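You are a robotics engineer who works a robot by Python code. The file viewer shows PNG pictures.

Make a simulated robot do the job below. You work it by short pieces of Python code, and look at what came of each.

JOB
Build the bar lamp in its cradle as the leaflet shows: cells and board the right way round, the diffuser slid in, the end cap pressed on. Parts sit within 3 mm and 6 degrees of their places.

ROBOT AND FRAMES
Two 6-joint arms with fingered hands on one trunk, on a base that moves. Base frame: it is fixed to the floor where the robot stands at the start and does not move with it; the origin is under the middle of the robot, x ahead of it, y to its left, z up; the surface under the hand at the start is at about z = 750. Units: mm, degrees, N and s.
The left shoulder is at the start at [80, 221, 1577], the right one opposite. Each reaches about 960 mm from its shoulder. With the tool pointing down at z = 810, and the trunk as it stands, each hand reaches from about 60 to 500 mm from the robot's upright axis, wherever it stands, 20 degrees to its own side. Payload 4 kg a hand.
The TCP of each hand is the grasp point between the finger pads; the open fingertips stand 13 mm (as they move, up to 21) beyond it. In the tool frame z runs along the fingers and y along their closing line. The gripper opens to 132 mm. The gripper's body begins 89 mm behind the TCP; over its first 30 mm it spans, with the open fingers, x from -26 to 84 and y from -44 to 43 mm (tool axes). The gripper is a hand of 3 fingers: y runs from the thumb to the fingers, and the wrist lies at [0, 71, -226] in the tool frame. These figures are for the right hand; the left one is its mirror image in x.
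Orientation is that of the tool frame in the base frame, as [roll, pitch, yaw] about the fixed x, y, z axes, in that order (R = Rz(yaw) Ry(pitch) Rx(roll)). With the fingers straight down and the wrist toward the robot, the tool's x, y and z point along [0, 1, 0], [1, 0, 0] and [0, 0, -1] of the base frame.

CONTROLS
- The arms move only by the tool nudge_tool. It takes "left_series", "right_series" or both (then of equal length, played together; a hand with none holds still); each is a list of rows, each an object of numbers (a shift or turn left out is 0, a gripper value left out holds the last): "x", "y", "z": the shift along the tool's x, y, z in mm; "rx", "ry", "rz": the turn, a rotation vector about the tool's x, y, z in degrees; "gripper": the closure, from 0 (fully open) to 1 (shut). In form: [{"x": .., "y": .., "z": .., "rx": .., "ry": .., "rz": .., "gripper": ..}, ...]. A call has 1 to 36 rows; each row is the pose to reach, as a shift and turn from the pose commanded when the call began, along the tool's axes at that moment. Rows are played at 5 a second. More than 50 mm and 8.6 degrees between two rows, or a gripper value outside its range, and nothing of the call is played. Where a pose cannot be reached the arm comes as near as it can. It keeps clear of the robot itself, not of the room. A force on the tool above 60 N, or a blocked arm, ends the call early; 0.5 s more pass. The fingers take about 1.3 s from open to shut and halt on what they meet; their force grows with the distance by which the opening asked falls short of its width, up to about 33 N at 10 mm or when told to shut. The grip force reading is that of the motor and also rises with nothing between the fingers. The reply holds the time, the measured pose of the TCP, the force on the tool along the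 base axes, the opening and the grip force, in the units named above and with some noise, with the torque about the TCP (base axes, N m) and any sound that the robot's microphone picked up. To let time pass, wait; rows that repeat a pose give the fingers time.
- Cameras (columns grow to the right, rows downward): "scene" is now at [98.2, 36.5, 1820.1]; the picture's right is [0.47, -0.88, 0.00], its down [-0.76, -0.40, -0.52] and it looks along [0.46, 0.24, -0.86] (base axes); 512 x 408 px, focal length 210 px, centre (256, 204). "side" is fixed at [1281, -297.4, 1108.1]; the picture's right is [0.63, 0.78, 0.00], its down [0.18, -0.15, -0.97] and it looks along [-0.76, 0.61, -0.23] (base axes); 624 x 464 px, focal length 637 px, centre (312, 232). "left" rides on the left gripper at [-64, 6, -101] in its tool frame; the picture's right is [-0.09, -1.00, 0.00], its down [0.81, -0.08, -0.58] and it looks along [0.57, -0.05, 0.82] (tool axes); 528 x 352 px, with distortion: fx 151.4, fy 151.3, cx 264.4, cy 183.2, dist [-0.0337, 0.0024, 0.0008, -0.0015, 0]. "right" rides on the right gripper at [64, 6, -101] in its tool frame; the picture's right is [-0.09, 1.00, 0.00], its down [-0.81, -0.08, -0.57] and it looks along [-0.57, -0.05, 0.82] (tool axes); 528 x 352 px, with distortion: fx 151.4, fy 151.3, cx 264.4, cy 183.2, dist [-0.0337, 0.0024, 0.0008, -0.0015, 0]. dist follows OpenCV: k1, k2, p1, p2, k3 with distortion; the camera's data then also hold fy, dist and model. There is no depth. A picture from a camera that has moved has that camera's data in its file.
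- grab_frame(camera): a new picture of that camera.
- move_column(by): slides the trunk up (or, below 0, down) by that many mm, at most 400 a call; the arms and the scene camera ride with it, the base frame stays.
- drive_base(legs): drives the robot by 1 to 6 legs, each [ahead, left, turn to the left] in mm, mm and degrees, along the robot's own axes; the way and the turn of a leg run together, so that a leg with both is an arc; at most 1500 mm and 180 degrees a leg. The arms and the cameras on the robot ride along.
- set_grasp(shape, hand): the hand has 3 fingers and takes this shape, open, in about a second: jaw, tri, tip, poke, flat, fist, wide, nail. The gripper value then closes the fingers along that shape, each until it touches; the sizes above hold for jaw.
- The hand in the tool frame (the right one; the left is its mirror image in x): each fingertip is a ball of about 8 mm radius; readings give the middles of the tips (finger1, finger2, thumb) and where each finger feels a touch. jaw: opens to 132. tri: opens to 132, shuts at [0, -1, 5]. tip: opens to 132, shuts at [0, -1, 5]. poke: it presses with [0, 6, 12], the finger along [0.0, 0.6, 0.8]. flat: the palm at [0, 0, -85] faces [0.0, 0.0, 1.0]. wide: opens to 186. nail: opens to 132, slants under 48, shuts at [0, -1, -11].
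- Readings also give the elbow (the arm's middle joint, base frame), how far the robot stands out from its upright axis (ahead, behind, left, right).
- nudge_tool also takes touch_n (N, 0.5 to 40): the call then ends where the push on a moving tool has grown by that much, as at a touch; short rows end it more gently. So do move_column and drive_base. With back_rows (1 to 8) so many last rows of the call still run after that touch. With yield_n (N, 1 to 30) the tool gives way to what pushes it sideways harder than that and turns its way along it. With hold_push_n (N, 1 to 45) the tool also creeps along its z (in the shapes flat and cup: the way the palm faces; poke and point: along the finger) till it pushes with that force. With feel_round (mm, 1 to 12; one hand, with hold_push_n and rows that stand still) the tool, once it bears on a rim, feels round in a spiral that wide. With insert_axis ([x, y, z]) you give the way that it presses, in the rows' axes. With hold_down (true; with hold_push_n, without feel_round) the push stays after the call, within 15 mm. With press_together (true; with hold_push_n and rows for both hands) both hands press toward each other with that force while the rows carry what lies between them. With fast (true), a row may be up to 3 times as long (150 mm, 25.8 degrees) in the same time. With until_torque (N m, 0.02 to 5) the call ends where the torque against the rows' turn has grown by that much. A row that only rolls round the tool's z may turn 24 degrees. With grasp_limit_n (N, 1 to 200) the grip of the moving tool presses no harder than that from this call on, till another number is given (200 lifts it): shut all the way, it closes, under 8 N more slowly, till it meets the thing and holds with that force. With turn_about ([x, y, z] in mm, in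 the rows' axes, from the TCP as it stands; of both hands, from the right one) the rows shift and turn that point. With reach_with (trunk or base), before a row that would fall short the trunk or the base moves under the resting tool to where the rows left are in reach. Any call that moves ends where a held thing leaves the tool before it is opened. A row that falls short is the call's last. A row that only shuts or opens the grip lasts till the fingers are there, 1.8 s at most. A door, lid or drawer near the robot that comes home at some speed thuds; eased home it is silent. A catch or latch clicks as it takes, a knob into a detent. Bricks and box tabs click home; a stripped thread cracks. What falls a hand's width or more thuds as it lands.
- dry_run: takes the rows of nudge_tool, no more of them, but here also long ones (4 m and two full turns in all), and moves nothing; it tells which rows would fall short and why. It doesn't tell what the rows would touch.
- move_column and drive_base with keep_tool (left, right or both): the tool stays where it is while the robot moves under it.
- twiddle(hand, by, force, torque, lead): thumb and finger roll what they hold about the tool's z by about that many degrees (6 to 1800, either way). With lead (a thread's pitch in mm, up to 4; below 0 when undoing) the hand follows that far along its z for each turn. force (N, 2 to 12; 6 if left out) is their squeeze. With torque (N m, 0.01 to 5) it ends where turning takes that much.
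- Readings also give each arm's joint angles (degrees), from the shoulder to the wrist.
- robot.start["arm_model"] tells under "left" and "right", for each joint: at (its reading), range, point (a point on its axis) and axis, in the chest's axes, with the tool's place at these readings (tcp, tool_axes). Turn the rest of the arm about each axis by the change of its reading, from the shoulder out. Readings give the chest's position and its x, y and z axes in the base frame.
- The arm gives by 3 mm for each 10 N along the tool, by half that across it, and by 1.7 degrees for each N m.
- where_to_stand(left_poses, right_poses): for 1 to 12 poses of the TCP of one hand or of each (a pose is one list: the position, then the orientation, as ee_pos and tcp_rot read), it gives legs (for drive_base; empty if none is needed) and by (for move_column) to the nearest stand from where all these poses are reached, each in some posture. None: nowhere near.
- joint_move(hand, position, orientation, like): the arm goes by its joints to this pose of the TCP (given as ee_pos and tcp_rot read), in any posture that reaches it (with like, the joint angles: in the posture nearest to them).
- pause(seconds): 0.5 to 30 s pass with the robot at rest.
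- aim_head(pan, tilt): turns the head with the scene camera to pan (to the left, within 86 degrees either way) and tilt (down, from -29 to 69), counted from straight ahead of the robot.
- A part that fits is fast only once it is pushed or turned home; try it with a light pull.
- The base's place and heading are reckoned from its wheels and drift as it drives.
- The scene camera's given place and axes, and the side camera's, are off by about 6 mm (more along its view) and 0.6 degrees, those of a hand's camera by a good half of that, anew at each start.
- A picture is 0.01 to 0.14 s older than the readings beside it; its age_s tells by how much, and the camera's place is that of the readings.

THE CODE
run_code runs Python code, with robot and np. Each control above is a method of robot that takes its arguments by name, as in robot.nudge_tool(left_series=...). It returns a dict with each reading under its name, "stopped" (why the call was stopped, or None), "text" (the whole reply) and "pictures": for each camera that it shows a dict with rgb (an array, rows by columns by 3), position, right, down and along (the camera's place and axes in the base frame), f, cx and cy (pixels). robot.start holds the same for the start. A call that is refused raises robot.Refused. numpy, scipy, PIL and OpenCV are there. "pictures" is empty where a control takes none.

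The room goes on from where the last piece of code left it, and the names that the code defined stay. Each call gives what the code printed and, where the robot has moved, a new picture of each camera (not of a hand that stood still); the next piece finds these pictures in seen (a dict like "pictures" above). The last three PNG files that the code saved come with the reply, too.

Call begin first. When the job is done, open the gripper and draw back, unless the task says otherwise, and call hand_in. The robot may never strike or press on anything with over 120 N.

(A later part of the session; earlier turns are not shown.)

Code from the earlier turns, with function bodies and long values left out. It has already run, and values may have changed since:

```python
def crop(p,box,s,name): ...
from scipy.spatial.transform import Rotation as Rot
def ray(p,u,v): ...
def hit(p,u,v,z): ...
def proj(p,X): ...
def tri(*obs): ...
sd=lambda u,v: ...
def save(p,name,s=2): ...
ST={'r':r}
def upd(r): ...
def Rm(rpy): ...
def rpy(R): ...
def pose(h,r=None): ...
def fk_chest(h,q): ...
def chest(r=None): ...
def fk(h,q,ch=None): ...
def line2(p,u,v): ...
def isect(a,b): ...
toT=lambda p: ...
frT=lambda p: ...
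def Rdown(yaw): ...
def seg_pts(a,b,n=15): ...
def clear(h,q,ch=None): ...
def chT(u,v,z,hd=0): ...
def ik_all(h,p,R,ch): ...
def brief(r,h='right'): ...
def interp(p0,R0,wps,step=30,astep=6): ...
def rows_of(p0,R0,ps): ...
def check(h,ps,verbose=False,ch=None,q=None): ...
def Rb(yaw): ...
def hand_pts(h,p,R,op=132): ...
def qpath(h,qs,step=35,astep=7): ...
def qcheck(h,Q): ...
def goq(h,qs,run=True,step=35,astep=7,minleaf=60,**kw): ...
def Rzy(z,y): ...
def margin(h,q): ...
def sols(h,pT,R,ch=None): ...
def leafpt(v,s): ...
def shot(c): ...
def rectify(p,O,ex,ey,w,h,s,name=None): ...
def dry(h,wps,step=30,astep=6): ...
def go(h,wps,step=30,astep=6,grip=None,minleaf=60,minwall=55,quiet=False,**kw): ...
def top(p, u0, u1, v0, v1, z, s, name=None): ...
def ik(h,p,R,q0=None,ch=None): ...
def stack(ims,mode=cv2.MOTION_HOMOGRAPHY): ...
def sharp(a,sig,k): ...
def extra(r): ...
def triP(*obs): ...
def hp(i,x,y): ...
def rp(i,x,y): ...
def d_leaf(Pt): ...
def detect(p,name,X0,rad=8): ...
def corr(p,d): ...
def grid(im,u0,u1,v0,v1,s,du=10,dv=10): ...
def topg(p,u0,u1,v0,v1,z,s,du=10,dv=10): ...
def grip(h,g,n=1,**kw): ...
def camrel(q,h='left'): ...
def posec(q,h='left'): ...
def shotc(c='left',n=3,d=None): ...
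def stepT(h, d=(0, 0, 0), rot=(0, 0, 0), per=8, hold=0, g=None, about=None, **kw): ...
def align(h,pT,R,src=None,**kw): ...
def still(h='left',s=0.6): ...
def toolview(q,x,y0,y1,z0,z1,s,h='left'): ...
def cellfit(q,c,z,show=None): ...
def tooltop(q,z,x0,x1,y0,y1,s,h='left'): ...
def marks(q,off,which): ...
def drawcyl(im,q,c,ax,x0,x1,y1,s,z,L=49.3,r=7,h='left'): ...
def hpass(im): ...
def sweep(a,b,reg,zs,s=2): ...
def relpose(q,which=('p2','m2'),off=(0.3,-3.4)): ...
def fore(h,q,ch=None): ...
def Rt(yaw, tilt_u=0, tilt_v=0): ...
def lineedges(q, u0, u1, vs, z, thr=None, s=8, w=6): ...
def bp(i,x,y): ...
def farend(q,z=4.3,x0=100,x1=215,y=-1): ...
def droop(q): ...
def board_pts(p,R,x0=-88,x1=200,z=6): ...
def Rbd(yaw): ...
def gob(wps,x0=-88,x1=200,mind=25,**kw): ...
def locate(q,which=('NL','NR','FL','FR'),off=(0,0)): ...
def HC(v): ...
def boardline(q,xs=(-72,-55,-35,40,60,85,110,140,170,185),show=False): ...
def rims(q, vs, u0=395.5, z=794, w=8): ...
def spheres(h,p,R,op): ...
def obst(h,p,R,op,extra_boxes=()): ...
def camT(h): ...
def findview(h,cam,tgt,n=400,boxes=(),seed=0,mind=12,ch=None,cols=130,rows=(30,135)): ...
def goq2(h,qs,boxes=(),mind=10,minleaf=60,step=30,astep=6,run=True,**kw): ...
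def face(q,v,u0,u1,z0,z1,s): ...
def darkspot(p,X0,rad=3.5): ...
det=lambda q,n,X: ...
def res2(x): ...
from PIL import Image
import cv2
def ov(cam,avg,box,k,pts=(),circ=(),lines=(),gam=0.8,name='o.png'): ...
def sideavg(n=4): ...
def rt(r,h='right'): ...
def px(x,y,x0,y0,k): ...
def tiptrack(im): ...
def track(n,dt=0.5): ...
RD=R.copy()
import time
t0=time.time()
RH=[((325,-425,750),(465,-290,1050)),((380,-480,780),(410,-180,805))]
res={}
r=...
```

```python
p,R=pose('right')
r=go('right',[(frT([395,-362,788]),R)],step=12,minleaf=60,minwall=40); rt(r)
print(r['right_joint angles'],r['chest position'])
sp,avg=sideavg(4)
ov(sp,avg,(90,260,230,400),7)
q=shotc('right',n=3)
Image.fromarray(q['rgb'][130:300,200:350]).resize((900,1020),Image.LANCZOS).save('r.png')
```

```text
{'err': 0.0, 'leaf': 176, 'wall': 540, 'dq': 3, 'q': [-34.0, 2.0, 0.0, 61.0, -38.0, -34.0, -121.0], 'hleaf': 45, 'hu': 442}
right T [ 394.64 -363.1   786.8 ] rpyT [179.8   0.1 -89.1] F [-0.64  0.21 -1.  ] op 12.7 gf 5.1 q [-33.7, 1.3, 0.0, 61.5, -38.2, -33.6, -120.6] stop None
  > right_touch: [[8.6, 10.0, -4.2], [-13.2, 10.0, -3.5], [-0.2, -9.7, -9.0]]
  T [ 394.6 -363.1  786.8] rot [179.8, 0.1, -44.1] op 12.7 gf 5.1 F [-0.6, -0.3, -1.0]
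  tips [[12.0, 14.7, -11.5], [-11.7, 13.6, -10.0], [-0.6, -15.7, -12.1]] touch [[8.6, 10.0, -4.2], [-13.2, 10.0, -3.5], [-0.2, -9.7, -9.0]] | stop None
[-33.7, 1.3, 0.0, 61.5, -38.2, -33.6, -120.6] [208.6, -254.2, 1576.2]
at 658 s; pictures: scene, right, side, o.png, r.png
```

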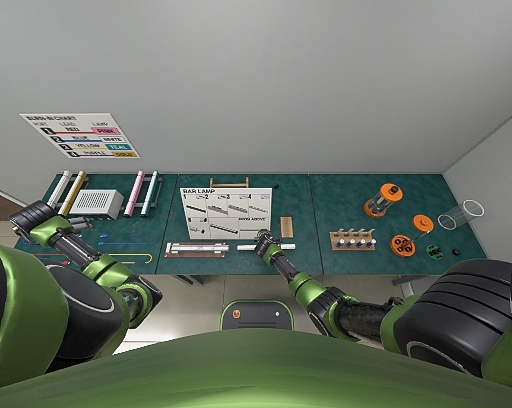

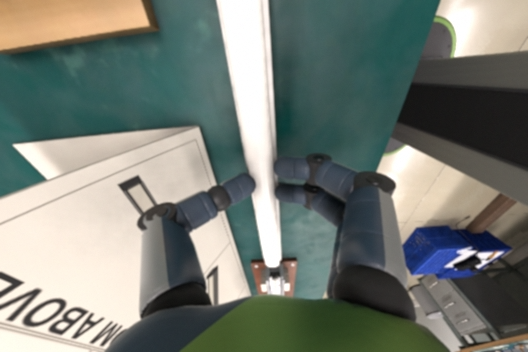

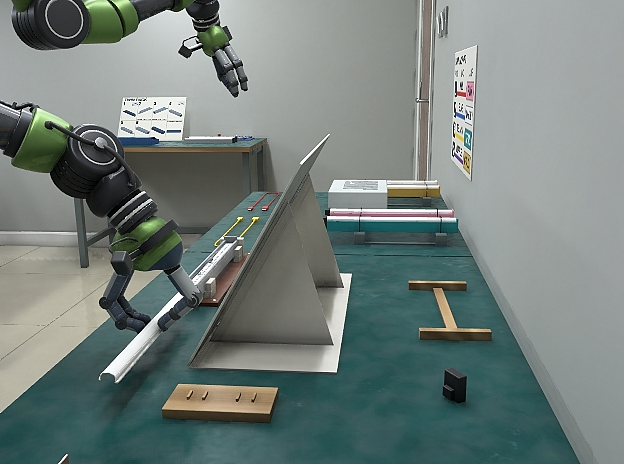

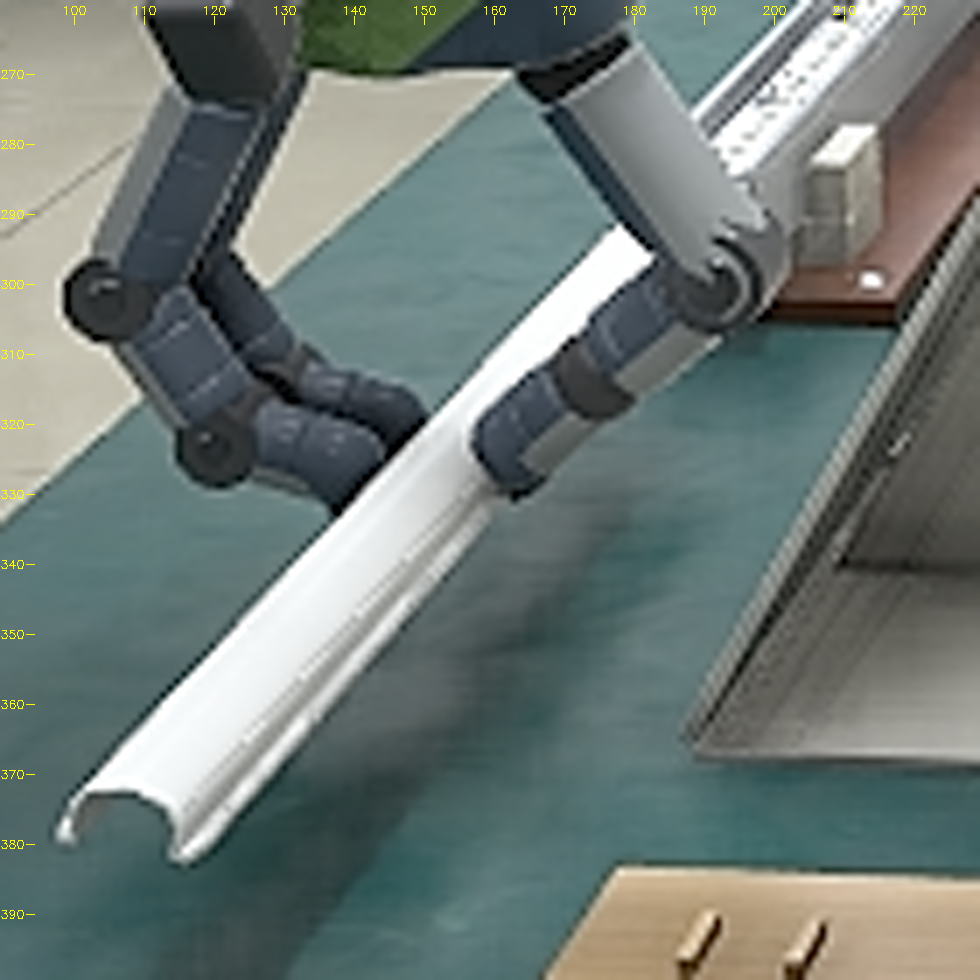

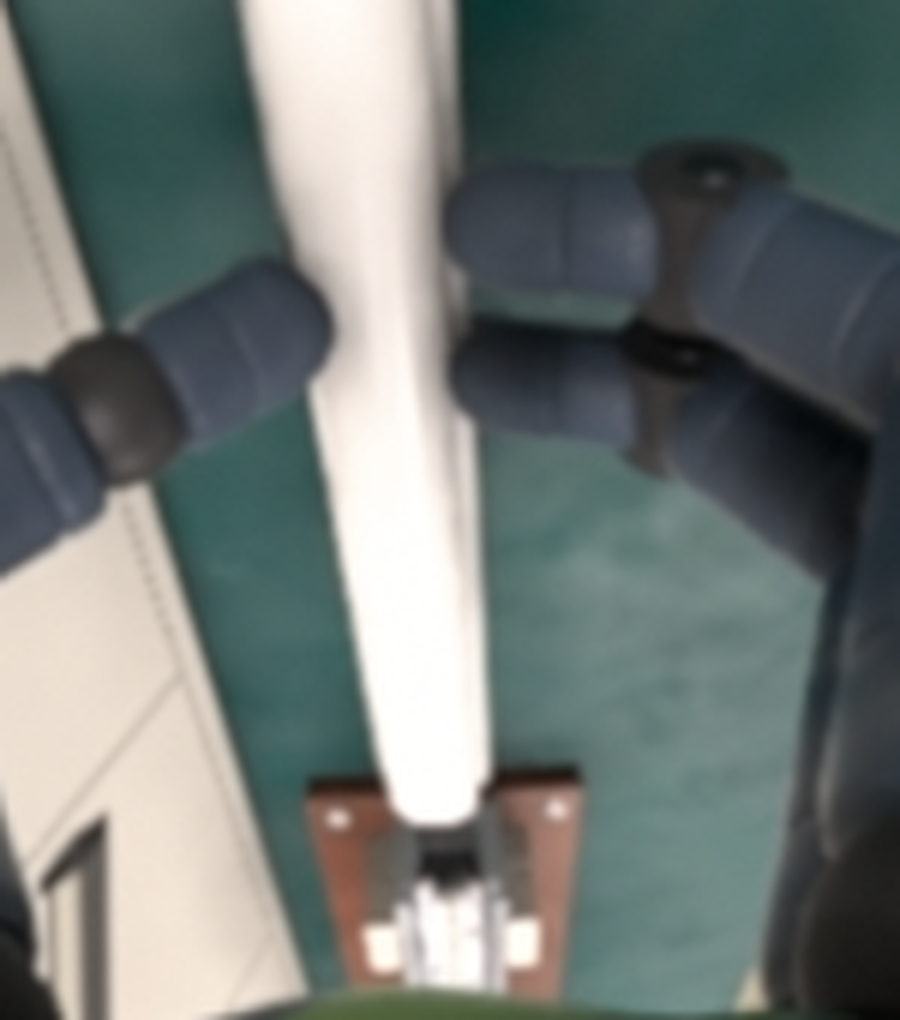

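```python
RH=[((300,-450,750),(470,-275,1050)),((380,-520,780),(410,-180,805))]
cands=[]
for cam in ([310,-200,812.],[315,-175,815.],[320,-190,825.]):
    f=findview('left',np.array(cam),(383,-186,791),n=400,boxes=RH,cols=170,rows=(20,135),seed=1)
    for x in f[:6]:
        print(cam,np.round(x[1]),np.round(toT(x[2])),'z',np.round(toT(x[3][:,2]),2),'o',round(x[4]))
        cands.append((cam,x))
print(ST['r']['left_joint angles'])
```

```text
[310, -200, 812.0] [ -23.   -9.    0.   51.   60.   37. -118.] [ 426. -226.  848.] z [ 0.86 -0.47 -0.19] o 13
[310, -200, 812.0] [ -29.   -8.    0.   46.   67.   50. -113.] [ 424. -208.  860.] z [ 0.93 -0.35 -0.1 ] o 23
[310, -200, 812.0] [-18.  -5.   0.  35.  40.  45. -71.] [ 419. -186.  869.] z [ 0.93 -0.34  0.13] o 22
[310, -200, 812.0] [-37.  -4.   0.  48. -75. -67.  45.] [ 425. -161.  837.] z [ 0.95  0.08 -0.3 ] o 23
[310, -200, 812.0] [-42.   1.   0.  37. -74. -78.  64.] [ 410. -143.  858.] z [ 0.96  0.24 -0.11] o 33
[310, -200, 812.0] [-39.  -1.   0.  44. -74. -74.  44.] [ 424. -158.  839.] z [ 0.94  0.14 -0.3 ] o 18
[315, -175, 815.0] [ -6. -10.   0.  55.  17.  13. -91.] [ 427. -223.  836.] z [ 0.71 -0.65 -0.28] o 17
[315, -175, 815.0] [ -6. -10.   0.  52.  15.  24. -86.] [ 426. -217.  852.] z [ 0.77 -0.62 -0.16] o 25
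[315, -175, 815.0] [ -4.  -9.   0.  50.   4.  26. -76.] [ 423. -220.  856.] z [ 0.75 -0.65 -0.13] o 22
[315, -175, 815.0] [ -13.  -10.    0.   53.   48.   30. -109.] [ 431. -199.  851.] z [ 0.86 -0.48 -0.18] o 29
[315, -175, 815.0] [ -8. -10.   0.  53.  35.  23. -96.] [ 432. -200.  848.] z [ 0.83 -0.52 -0.17] o 21
[315, -175, 815.0] [  1.  -8.   0.  50. -23.  23. -51.] [ 422. -226.  852.] z [ 0.68 -0.72 -0.13] o 17
[320, -190, 825.0] [ -7. -10.   0.  55.  20.  16. -82.] [ 435. -222.  857.] z [ 0.78 -0.6  -0.15] o 19
[320, -190, 825.0] [ -4.  -9.   0.  52.   5.  16. -57.] [ 439. -205.  857.] z [ 0.83 -0.55 -0.07] o 18
[320, -190, 825.0] [ -16.  -11.    0.   54.   49.   32. -107.] [ 434. -214.  867.] z [ 0.86 -0.49 -0.12] o 26
[320, -190, 825.0] [  -9.  -11.    0.   58.   61.   12. -120.] [ 440. -215.  844.] z [ 0.8  -0.55 -0.25] o 18
[320, -190, 825.0] [ -6.  -9.   0.  49.  17.  23. -62.] [ 437. -191.  865.] z [ 0.88 -0.47  0.01] o 21
[320, -190, 825.0] [ -3.  -8.   0.  48.   3.  21. -48.] [ 438. -193.  862.] z [ 0.87 -0.5   0.01] o 17
[54.8, 12.3, 0.0, 100.2, -17.3, -83.2, -110.0]
at 658 s; pictures: none, as the robot has not moved
```

```python
qv=cands[4][1][1]; print(np.round(qv,1))
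RH2=RH+[((100,-560,930),(380,-300,1300))]
for mid in ([10,-8,0,85,-40,-75,-30],[5,-5,0,75,-50,-75,0],[0,-10,0,70,-55,-75,20]):
    mid=np.array(mid,float); pm=fk('left',mid)[0]
    print(np.round(toT(pm)), goq2('left',[mid,qv],boxes=RH2,run=False))
F=fk('left',qv); print([np.round(toT(x)) for x in F[2]] if len(F)>2 else '')
F=fk('right',ST['r']['right_joint angles']); print([np.round(toT(x)) for x in F[2]])
```

```text
[-41.9   0.8   0.   37.2 -74.1 -78.4  64.1]
n 28 obst -13 arm [205 527]
[425.  44. 886.] -13.1548471129911
n 26 obst -13 arm [199 510]
[440.  67. 885.] -13.1548471129911
n 27 obst -13 arm [218 523]
[375.  61. 856.] -13.1548471129911
[array([  44., -110., 1680.]), array([  44., -110., 1576.]), array([  46., -111., 1464.]), array([  77., -138., 1202.]), array([ 105., -164., 1093.]), array([ 211., -260.,  909.]), array([ 251., -207.,  887.])]
[array([  41., -551., 1680.]), array([  41., -551., 1576.]), array([  44., -550., 1464.]), array([  81., -525., 1202.]), array([ 148., -481., 1119.]), array([ 321., -367., 1013.]), array([ 366., -367.,  959.])]
at 658 s; pictures: none, as the robot has not moved
```

```python
mid=np.array([5,-5,0,75,-50,-75,0.])
r=goq2('left',[mid,qv],boxes=RH,mind=15); rt(r)
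ql=shotc('left',n=3)
Image.fromarray(ql['rgb']).resize((1056,704),Image.LANCZOS).save('l.png')
```

```text
n 26 obst -7 arm [199 510]
Traceback (most recent call last):
  File "code127", line 3, in <module>
    r=goq2('left',[mid,qv],boxes=RH,mind=15); rt(r)
  File "code81", line 6, in goq2
    assert o>=mind and cl[0]>=minleaf and cl[1]>=60
           ^^^^^^^^^^^^^^^^^^^^^^^^^^^^^^^^^^^^^^^^
AssertionError
at 658 s; pictures: none, as the robot has not moved
```

```python
pv,Rv=fk('left',qv)[:2]
qa,e=ik('left',pv+frT([0,20,70]),Rv,qv); print(np.round(qa),e)
for mid in ([5,-5,0,85,-50,-75,0.],[0,-5,0,80,-55,-80,20.],[-10,-5,0,80,-60,-80,20.]):
    mid=np.array(mid)
    print(goq2('left',[mid,qa,qv],boxes=RH,run=False))
```

```text
[-38. -13.   0.  69. -74. -81.  46.] 4.92434803833769e-13
n 28 obst 5 arm [210 506]
5.416353165719421
n 28 obst 5 arm [206 500]
5.440243782275857
n 29 obst -4 arm [198 487]
-4.364782805196263
at 658 s; pictures: none, as the robot has not moved
```

```python
def prof(h,qs,boxes):
    Q=qpath(h,qs,30,6)
    for q in Q[::2]:
        p,R=fk(h,q)[:2]; print(np.round(q),np.round(toT(p)),round(obst(h,p,R,27,())),round(obst(h,p,R,27,boxes)))
qa2,e=ik('left',pv+frT([-10,110,60]),Rv,qv); print(np.round(qa2),e)
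prof('left',[np.array([15,-5,0,90,-50,-80,-20.]),qa2,qv],RH)
```

```text
[-14. -19.   0.  71. -88. -61.  46.] 4.772583748602287e-13
[  51.   11.    0.   99.  -20.  -83. -102.] [ 385.  298. 1079.] 296 296
[ 45.   8.   0.  98. -25. -82. -88.] [ 411.  265. 1050.] 255 255
[ 38.   5.   0.  96. -31. -82. -72.] [ 430.  234. 1024.] 215 215
[ 32.   2.   0.  94. -36. -81. -58.] [ 442.  203. 1002.] 176 176
[ 25.  -1.   0.  93. -42. -81. -42.] [448. 174. 985.] 144 144
[ 18.  -4.   0.  91. -47. -80. -28.] [449. 147. 974.] 121 121
[ 12.  -7.   0.  88. -54. -78. -13.] [447. 121. 963.] 103 103
[  5. -10.   0.  84. -63. -74.   2.] [443.  90. 951.] 87 87
[ -1. -13.   0.  79. -71. -70.  17.] [436.  53. 941.] 80 80
[ -8. -16.   0.  75. -79. -65.  32.] [423.  11. 931.] 86 86
[-14. -19.   0.  71. -88. -61.  46.] [400. -33. 918.] 86 86
[-25. -11.   0.  57. -82. -68.  53.] [413. -74. 882.] 54 54
[-36.  -3.   0.  44. -77. -75.  61.] [ 414. -120.  862.] 42 35
at 658 s; pictures: none, as the robot has not moved
```

```python
r=goq2('left',[np.array([15,-5,0,90,-50,-80,-20.]),qa2,qv],boxes=RH,mind=15); rt(r)
ql=shotc('left',n=3)
Image.fromarray(ql['rgb']).resize((1056,704),Image.LANCZOS).save('l.png')
print(toT(ql['position']))
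```

```text
n 26 obst 33 arm [235 522]
left T [ 412.95 -141.42  856.  ] rpyT [107.2 -67.4  88.2] F [ 0.14 -1.27  0.8 ] op 26.9 gf 0.1 q [-42.1, 1.5, 0.0, 36.0, -73.9, -78.6, 64.7] stop None
  > right_touch: [[9.7, 10.7, -3.7], [-11.7, 10.0, -4.2], [0.0, -8.2, -8.5]]
  T [ 394.6 -365.1  786.5] rot [179.8, 0.1, -44.1] op 12.4 gf 4.9 F [-0.2, 0.3, 0.1]
  tips [[12.7, 14.6, -10.2], [-11.7, 13.6, -10.0], [0.6, -14.9, -12.6]] touch [[9.7, 10.7, -3.7], [-11.7, 10.0, -4.2], [0.0, -8.2, -8.5]] | stop None
[ 313.42 -199.5   809.64]
at 665 s; pictures: scene, left, side, l.png
```

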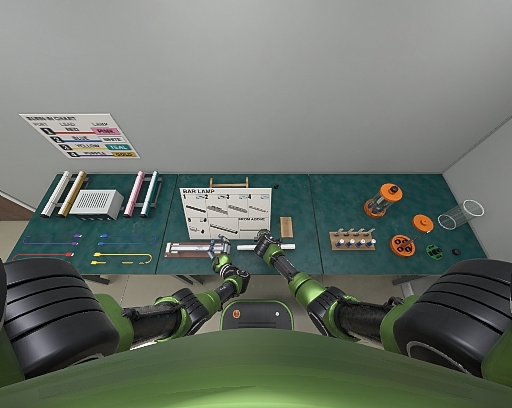

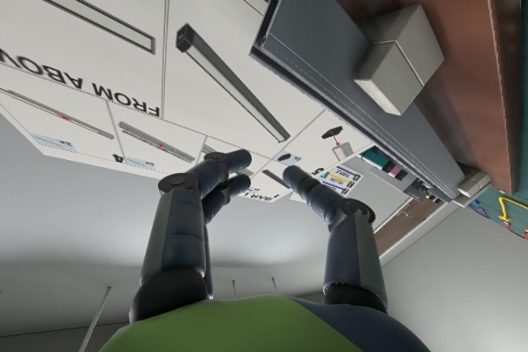

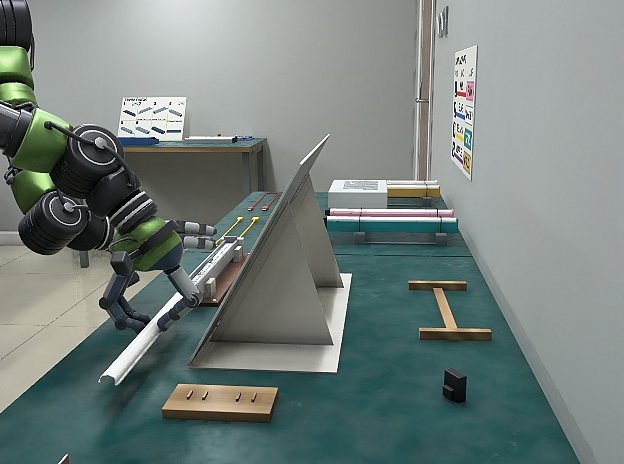

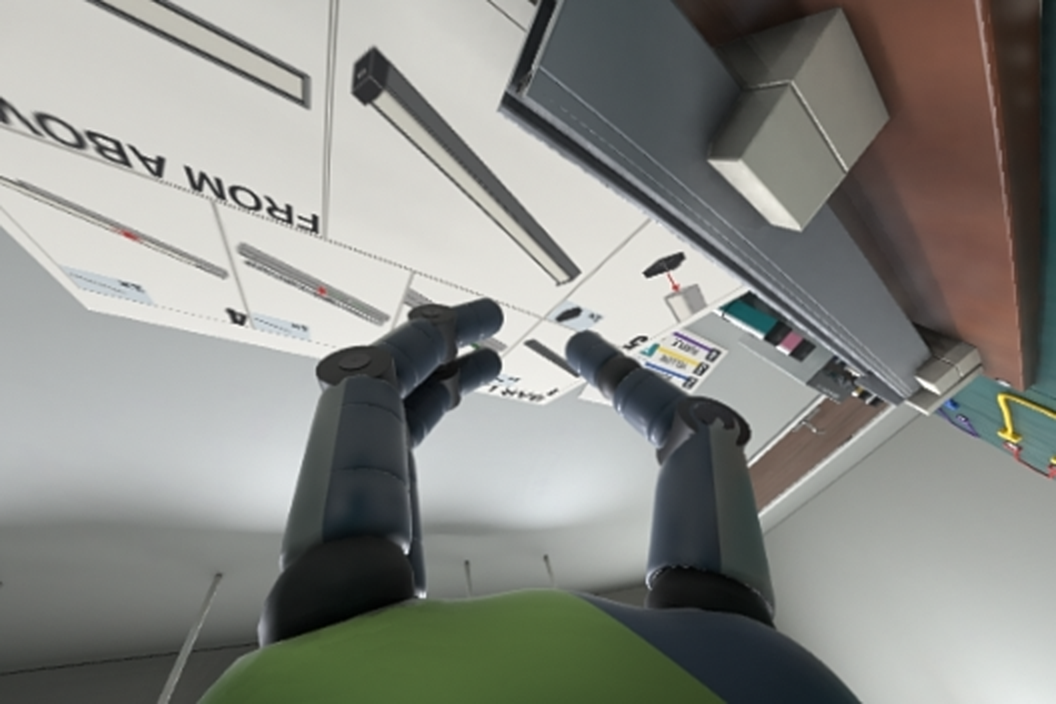

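```python
def front(q,u,v0,v1,z0,z1,s,gam=1.0,lo=0,hi=255):
    # plane u=const seen from the robot: v decreasing to the right
    a=rectify(q,np.array([u,v1,z1],float),np.array([0,-1.,0]),np.array([0,0,-1.]),v1-v0,z1-z0,s).astype(float)
    a=(np.clip((a-lo)/(hi-lo),0,1)**gam*255).astype(np.uint8).copy()
    for v in range(int(np.ceil(v0/5)*5),int(v1)+1,5):
        x=int((v1-v)*s); cv2.line(a,(x,0),(x,8),(255,0,0),1); cv2.putText(a,str(v),(x-16,20),0,0.4,(255,0,0),1)
    for z in range(int(np.ceil(z0/2)*2),int(z1)+1,2):
        y=int((z1-z)*s); cv2.line(a,(0,y),(8,y),(255,0,0),1); cv2.putText(a,str(z),(10,y+4),0,0.4,(255,0,0),1)
    return a
a=front(ql,381.3,-225,-150,760,812,13,gam=0.8); Image.fromarray(a).save('l.png')
sp,avg=sideavg(5); spa=dict(sp); spa['rgb']=avg.astype(np.uint8)
b=face(spa,-520,370,580,740,810,6); Image.fromarray(np.array(b)).save('s.png')
b=face(spa,-520,375,415,775,810,24); Image.fromarray(np.array(b)).save('s2.png')
```

```text
at 665 s; pictures: l.png, s.png, s2.png
```

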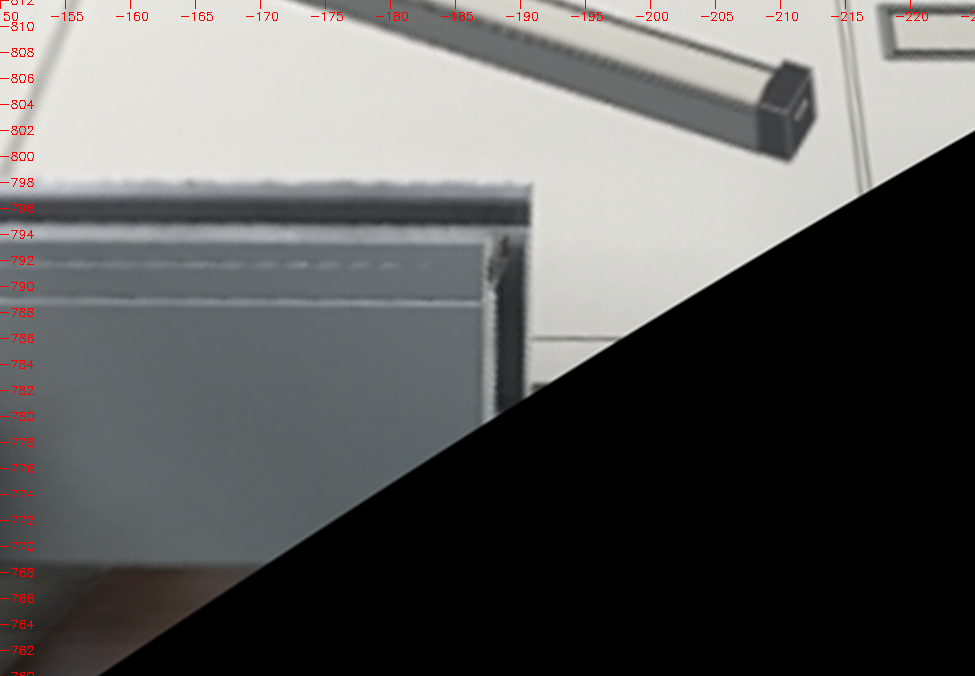

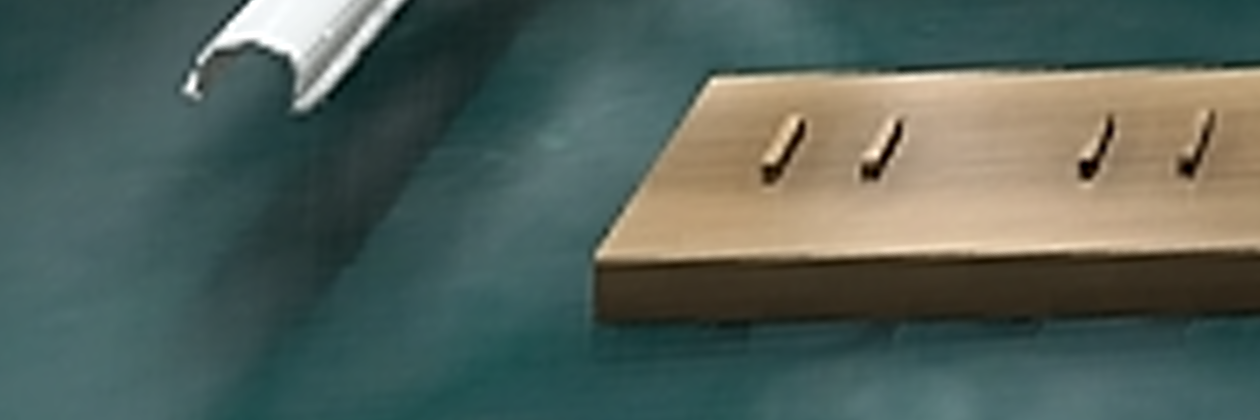

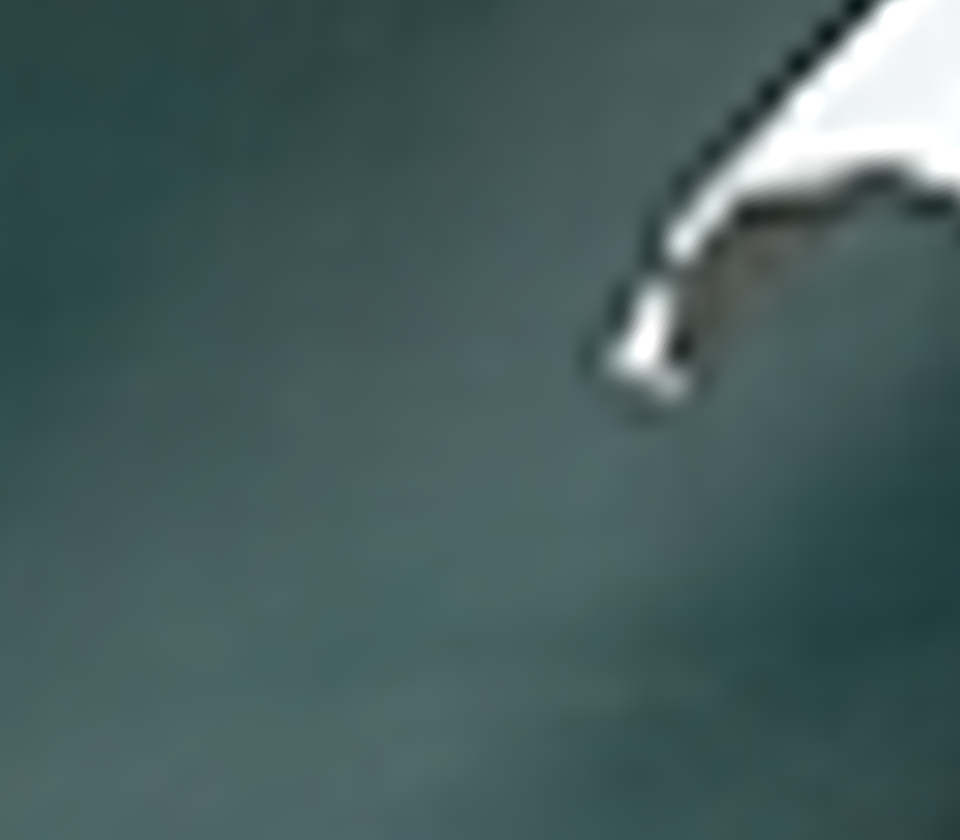

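```python
p,R=pose('right'); pT=toT(p)
r=stepT('right',(0,30,0),rot=(0,-8,0),per=6,hold=1,about=pT+np.array([0,0,4.])); rt(r)
def viewnear(h,cam,tgt,pix,boxes=(),mind=12):
    t,M=camT(h); q0=np.array(ST['r'][h+'_joint angles']); out=[]
    d=frT(np.array(tgt,float)-cam); d/=np.linalg.norm(d)
    c=np.array([(pix[0]-264)/151,(pix[1]-183)/151,1]); c/=np.linalg.norm(c); e=M@c
    R0=Rot.align_vectors([d],[e])[0].as_matrix(); Rc=pose(h)[1]
    for a in range(0,360,5):
        R=Rot.from_rotvec(d*np.radians(a)).as_matrix()@R0; ang=np.degrees(Rot.from_matrix(Rc.T@R).magnitude())
        if ang>50: continue
        p=frT(cam)-R@t; o=obst(h,p,R,ST['r'][h+'_opening'],boxes)
        q,err=ik(h,p,R,q0)
        if err>0.5 or margin(h,q)<5 or q[3]<22 or q[1]<-18 or o<mind: continue
        out.append((ang,q,p,R,o))
    return sorted(out,key=lambda a:a[0])
RH=[((270,-450,750),(470,-255,1050)),((380,-520,780),(410,-180,805))]
for cam in ([315,-180,812.],[312,-178,816.]):
  for pix in ((330,70),(360,60),(300,70),(380,80)):
    o=viewnear('left',np.array(cam),(383,-187,791),pix,RH)
    for x in o[:2]: print(cam,pix,round(x[0]),np.round(x[1]),np.round(toT(x[2])),round(x[4]))
```

```text
> right_touch: [[10.4, 10.3, -3.6], [-11.1, 9.1, -4.1], [-0.2, -8.9, -8.9]]
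  T [ 395.6 -333.9  787.4] rot [-172.1, 0.0, -44.2] op 12.4 gf 5.6 F [0.2, -0.4, -0.2]
  tips [[12.7, 14.6, -10.2], [-11.7, 13.6, -10.0], [0.6, -14.9, -12.6]] touch [[10.4, 10.3, -3.6], [-11.1, 9.1, -4.1], [-0.2, -8.9, -8.9]] | stop None
[315, -180, 812.0] (330, 70) 36 [ -17.   -9.    0.   48. -125.  -38.   78.] [ 431. -181.  856.] 25
[315, -180, 812.0] (330, 70) 36 [ -15.   -9.    0.   48. -127.  -35.   83.] [ 431. -175.  854.] 19
[315, -180, 812.0] (360, 60) 41 [ -13.   -8.    0.   43. -145.  -40.   96.] [ 426. -186.  866.] 31
[315, -180, 812.0] (360, 60) 41 [ -11.   -7.    0.   41. -147.  -39.  103.] [ 427. -179.  866.] 25
[315, -180, 812.0] (300, 70) 28 [ -22.   -9.    0.   51. -104.  -41.   62.] [ 434. -168.  846.] 19
[315, -180, 812.0] (300, 70) 29 [ -24.   -9.    0.   51. -104.  -45.   59.] [ 433. -174.  848.] 25
[312, -178, 816.0] (330, 70) 37 [ -15.  -11.    0.   52. -124.  -32.   76.] [ 430. -179.  855.] 23
[312, -178, 816.0] (330, 70) 37 [ -13.  -11.    0.   51. -126.  -30.   81.] [ 430. -173.  853.] 17
[312, -178, 816.0] (360, 60) 42 [ -11.  -10.    0.   47. -146.  -35.   96.] [ 425. -185.  866.] 30
[312, -178, 816.0] (360, 60) 42 [  -9.   -9.    0.   46. -148.  -34.  103.] [ 426. -178.  865.] 25
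[312, -178, 816.0] (300, 70) 30 [ -21.  -11.    0.   54. -102.  -40.   56.] [ 432. -171.  847.] 22
[312, -178, 816.0] (300, 70) 30 [ -19.  -11.    0.   55. -101.  -36.   58.] [ 432. -165.  845.] 16
at 667 s; pictures: scene, right, side
```

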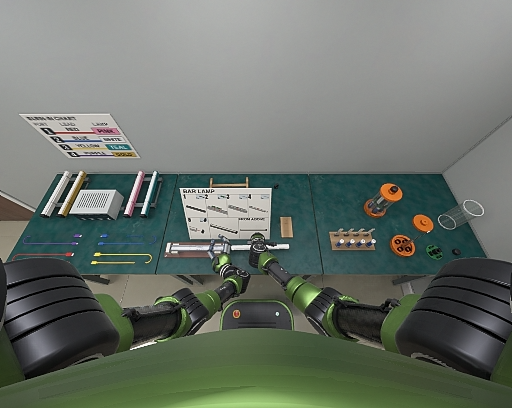

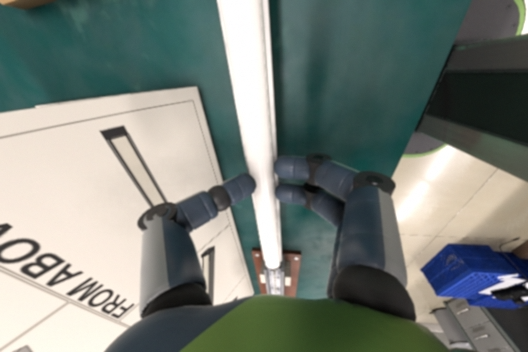

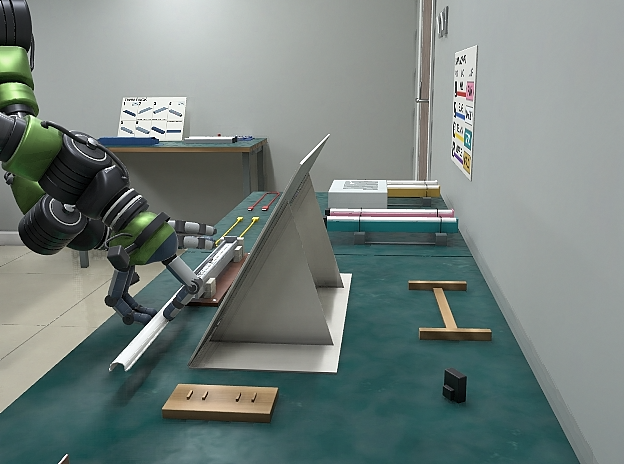

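```python
o=viewnear('left',np.array([315,-180,812.]),(383,-187,791),(330,70),RH)
r=goq2('left',[o[0][1]],boxes=RH,mind=12); rt(r)
ql=shotc('left',n=4)
print(toT(ql['position']))
a=front(ql,381.3,-245,-165,768,812,13,gam=1.3); Image.fromarray(a).save('l.png')
qr=shotc('right',n=4)
b=topg(qr,365,425,-260,-140,791,9); Image.fromarray(np.array(b)).save('r.png')
sp,avg=sideavg(4); spa=dict(sp); spa['rgb']=avg.astype(np.uint8)
b=face(spa,-490,385,435,775,815,18); Image.fromarray(np.array(b)).save('s2.png')
```

```text
n 8 obst -2 arm [225 639]
Traceback (most recent call last):
  File "code133", line 3, in <module>
    r=goq2('left',[o[0][1]],boxes=RH,mind=12); rt(r)
  File "code81", line 6, in goq2
    assert o>=mind and cl[0]>=minleaf and cl[1]>=60
           ^^^^^^^^^^^^^^^^^^^^^^^^^^^^^^^^^^^^^^^^
AssertionError
at 667 s; pictures: none, as the robot has not moved
```

```python
def hh(ql_,pr=None):
    pl,Rl=fk('left',ql_)[:2]; A=spheres('left',pl,Rl,27); pr=pr or pose('right'); B=spheres('right',pr[0],pr[1],60)
    (Pa,ra),(Pb,rb)=A,B
    return (np.linalg.norm(Pa[:,None]-Pb[None],axis=2)-ra[:,None]-rb[None]).min()
print([round(hh(q)) for q in qpath('left',[o[0][1]],30,6)])
DB=[((380,-520,780),(410,-180,805))]
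if min(hh(q) for q in qpath('left',[o[0][1]],30,6))>25:
    r=goq2('left',[o[0][1]],boxes=DB,mind=12); rt(r)
    ql=shotc('left',n=4)
    print(toT(ql['position']))
    a=front(ql,381.3,-245,-165,768,812,13,gam=1.3); Image.fromarray(a).save('l.png')
    qr=shotc('right',n=4)
    b=topg(qr,365,425,-260,-140,791,9); Image.fromarray(np.array(b)).save('r.png')
    sp,avg=sideavg(4); spa=dict(sp); spa['rgb']=avg.astype(np.uint8)
    b=face(spa,-490,385,435,775,815,18); Image.fromarray(np.array(b)).save('s2.png')
```

```text
[36, 44, 53, 62, 62, 60, 58, 58]
n 8 obst 23 arm [225 639]
left T [ 433.53 -179.53  853.7 ] rpyT [ 99.4 -58.3  60.8] F [ 0.71 -1.27 -0.5 ] op 27.0 gf 0.1 q [-16.9, -9.4, 0.0, 48.8, -124.6, -37.1, 77.2] stop None
  > right_touch: [[9.4, 8.4, -3.7], [-11.3, 10.5, -3.8], [0.2, -8.8, -9.1]]
  T [ 395.6 -333.5  787.3] rot [-172.1, 0.0, -44.2] op 12.4 gf 4.6 F [-0.3, -0.6, 0.1]
  tips [[12.7, 14.6, -10.2], [-11.7, 13.6, -10.0], [0.6, -14.9, -12.6]] touch [[9.4, 8.4, -3.7], [-11.3, 10.5, -3.8], [0.2, -8.8, -9.1]] | stop None
[ 315.65 -177.59  811.68]
at 670 s; pictures: scene, left, side, l.png, r.png, s2.png
```

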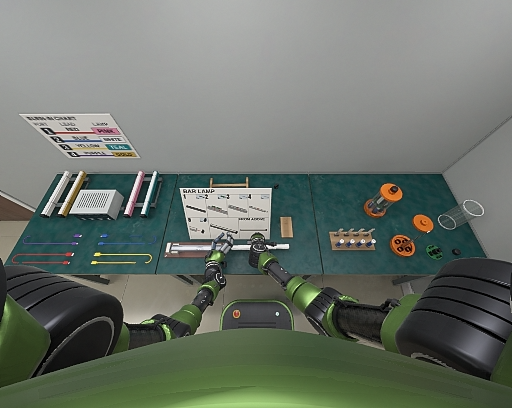

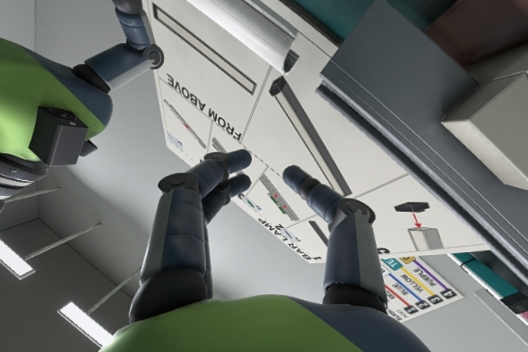

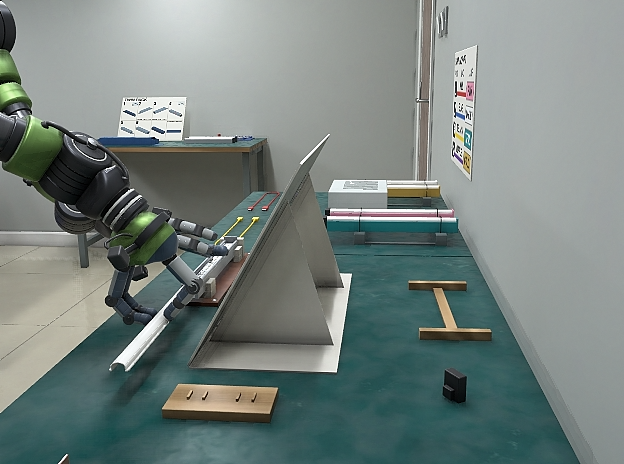

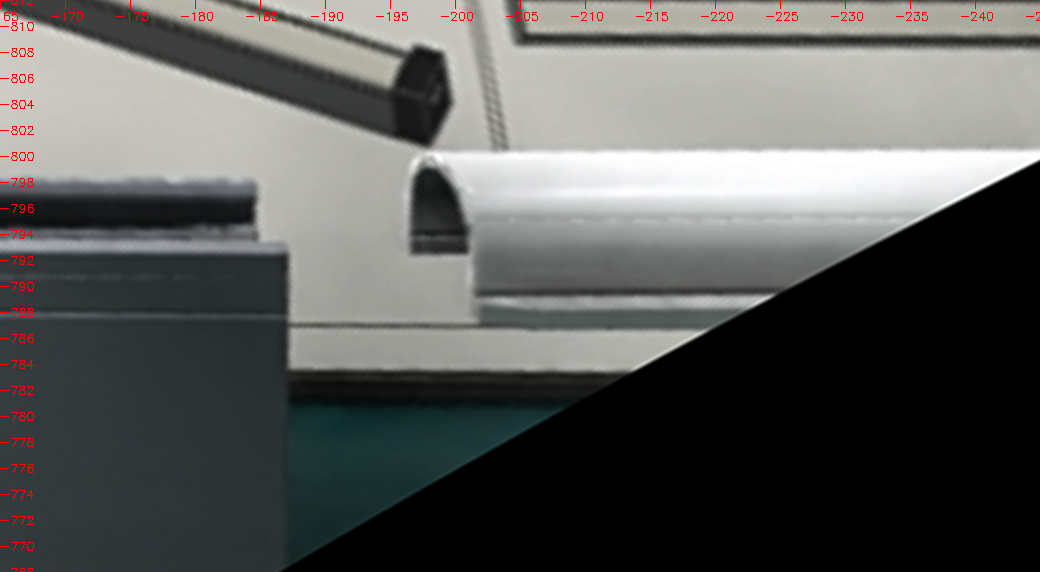

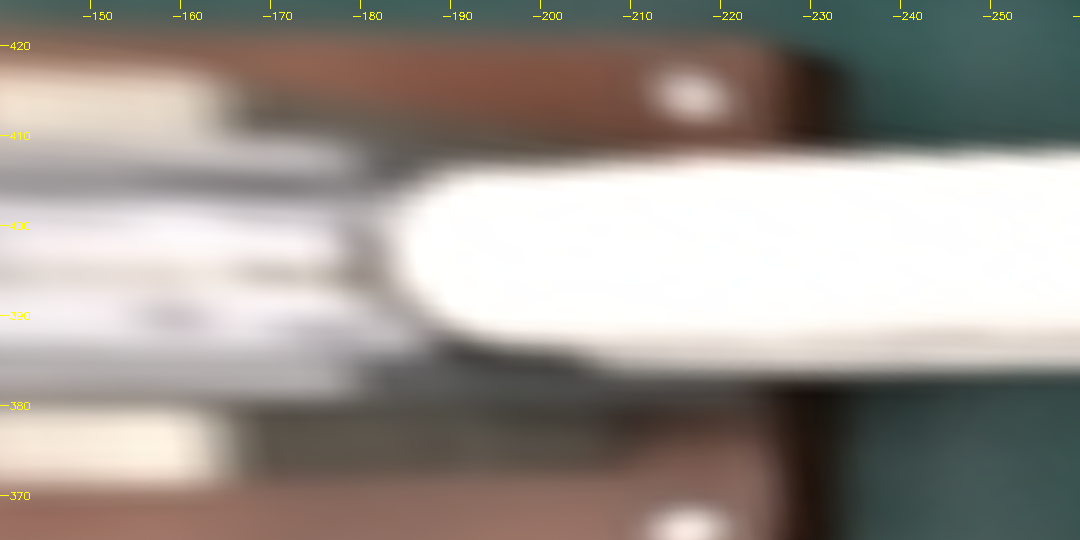

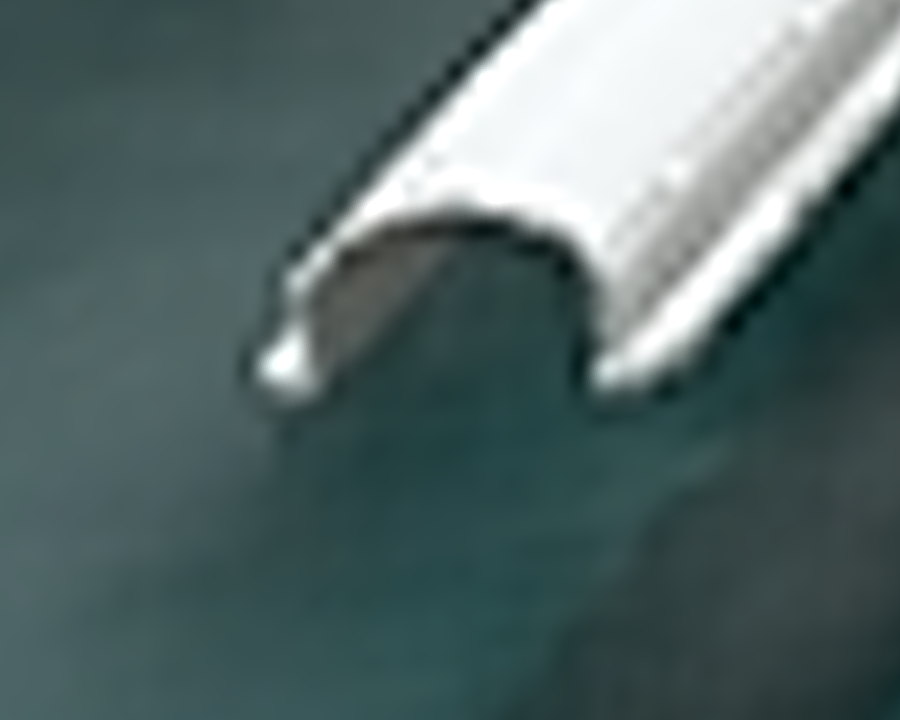

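```python
r=stepT('right',(-1.0,11,2.2),per=3,hold=2); rt(r)
def look(n=3,u=381.3,side=False):
    global ql,qr
    ql=shotc('left',n=n)
    a=front(ql,u,-232,-168,780,806,18,gam=1.0); 
    qr=shotc('right',n=n)
    b=np.array(topg(qr,372,418,-262,-134,791,9))
    Image.fromarray(np.vstack([a,b[:, :a.shape[1]]])).save('l.png')
    print('camL',np.round(toT(ql['position']),1),'camR',np.round(toT(qr['position']),1))
look()
```

```text
> left_mean force: [-0.03, -0.28, -0.19]
  > right_mean force: [-0.03, 0.76, 0.18]
  > right_touch: [[10.8, 10.0, -4.1], [-11.4, 8.4, -3.4], [-1.0, -9.2, -8.9]]
  T [ 393.5 -321.7  789.6] rot [-172.1, 0.0, -44.2] op 13.0 gf 4.6 F [-0.03, 0.76, 0.18]
  tips [[12.0, 15.0, -10.8], [-11.7, 13.6, -10.0], [-0.4, -15.7, -12.4]] touch [[10.8, 10.0, -4.1], [-11.4, 8.4, -3.4], [-1.0, -9.2, -8.9]] | stop None
camL [ 315.7 -177.5  811.7] camR [ 373.5 -387.   891.9]
at 673 s; pictures: scene, right, side, l.png
```

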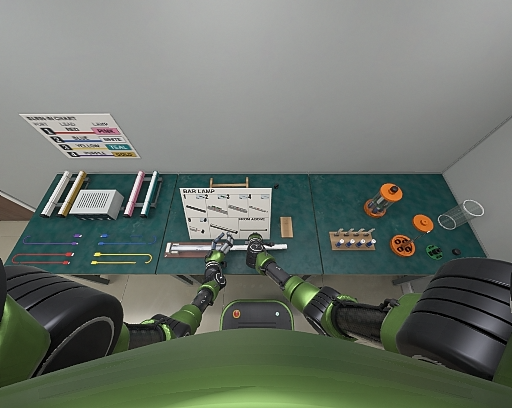

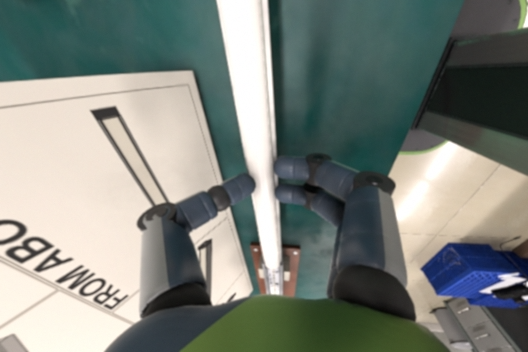

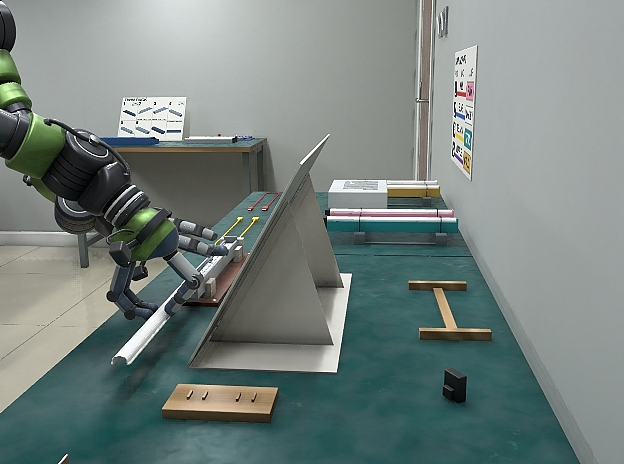

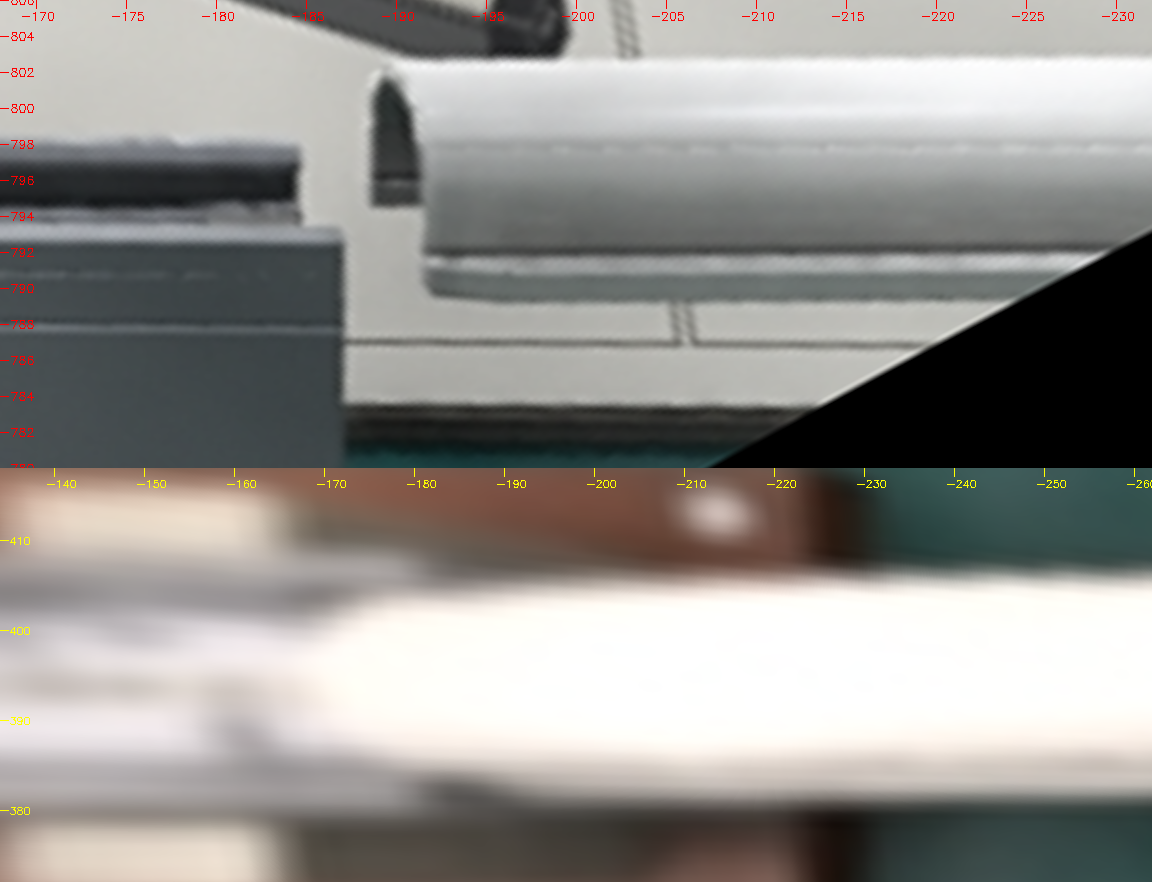

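```python
q_low=np.array(ST['r']['left_joint angles']); P_low=pose('left')
best=None
for cam in ([345,-178,850.],[355,-178,855.],[340,-178,845.]):
  for pix in ((330,30),(360,30),(300,25),(400,40),(430,50)):
    o=viewnear('left',np.array(cam),(390,-189,791),pix,DB)
    for x in o[:1]: print(cam,pix,round(x[0]),np.round(x[1]),np.round(toT(x[2])),round(x[4]),round(hh(x[1])))
```

```text
[345, -178, 850.0] (330, 30) 45 [-19.  -9.   0.  66. -74. -28. -18.] [ 454. -234.  832.] 13 17
[345, -178, 850.0] (360, 30) 36 [-13.  -9.   0.  67. -58. -21. -24.] [ 458. -227.  838.] 13 24
[345, -178, 850.0] (400, 40) 36 [ -8.  -9.   0.  66. -23. -12. -58.] [ 454. -237.  842.] 17 18
[340, -178, 845.0] (330, 30) 24 [-14. -10.   0.  66. -59. -32.   2.] [ 464. -178.  838.] 12 44
[340, -178, 845.0] (360, 30) 20 [-10. -10.   0.  66. -60. -21.   2.] [ 464. -188.  845.] 14 51
[340, -178, 845.0] (300, 25) 28 [-19.  -9.   0.  65. -64. -42.   3.] [ 464. -175.  836.] 13 20
[340, -178, 845.0] (400, 40) 21 [ -5. -10.   0.  64. -46.  -8. -14.] [ 462. -201.  852.] 16 44
[340, -178, 845.0] (430, 50) 24 [  -0.   -9.    0.   61. -126.    4.   67.] [ 461. -205.  857.] 18 45
at 673 s; pictures: none, as the robot has not moved
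```

```python
r=stepT('right',(0.3,0,-0.7),per=3,hold=2); rt(r)
qlow=shotc('left',n=4)
o=viewnear('left',np.array([340,-178,845.]),(390,-189,791),(360,30),DB)
r=goq2('left',[o[0][1]],boxes=DB,mind=10); rt(r)
qhigh=shotc('left',n=4)
a=front(qlow,381.3,-222,-168,782,806,20); b=front(qhigh,381.3,-222,-168,784,820,20)
Image.fromarray(np.vstack([a,b])).save('l.png')
print(toT(qlow['position']),toT(qhigh['position']))
```

```text
> left_mean force: [0.24, -0.18, 0.09]
  > right_mean force: [0.15, 0.09, -0.16]
  > right_touch: [[10.7, 10.4, -4.1], [-11.0, 9.0, -4.6], [0.4, -9.6, -8.8]]
  T [ 394.4 -322.9  788.3] rot [-172.1, 0.0, -44.2] op 13.0 gf 4.7 F [0.15, 0.09, -0.16]
  tips [[12.0, 15.0, -10.8], [-11.7, 13.6, -10.0], [-0.4, -15.7, -12.4]] touch [[10.7, 10.4, -4.1], [-11.0, 9.0, -4.6], [0.4, -9.6, -8.8]] | stop None
n 8 obst 13 arm [204 590]
left T [ 466.62 -187.17  841.4 ] rpyT [124.2 -45.1  37.2] F [-0.92  1.06  0.2 ] op 27.0 gf 0.0 q [-10.3, -10.3, 0.0, 65.4, -61.2, -21.5, 3.0] stop None
  > right_touch: [[10.0, 10.0, -3.2], [-10.7, 9.4, -3.7], [-0.7, -9.7, -8.6]]
  T [ 394.4 -322.9  788.3] rot [-172.1, 0.0, -44.2] op 13.0 gf 5.4 F [0.0, 0.4, -0.5]
  tips [[12.0, 15.0, -10.8], [-11.7, 13.6, -10.0], [-0.4, -15.7, -12.4]] touch [[10.0, 10.0, -3.2], [-10.7, 9.4, -3.7], [-0.7, -9.7, -8.6]] | stop None
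[ 315.72 -177.52  811.59] [ 342.63 -177.92  841.89]
at 677 s; pictures: scene, left, side, l.png
```

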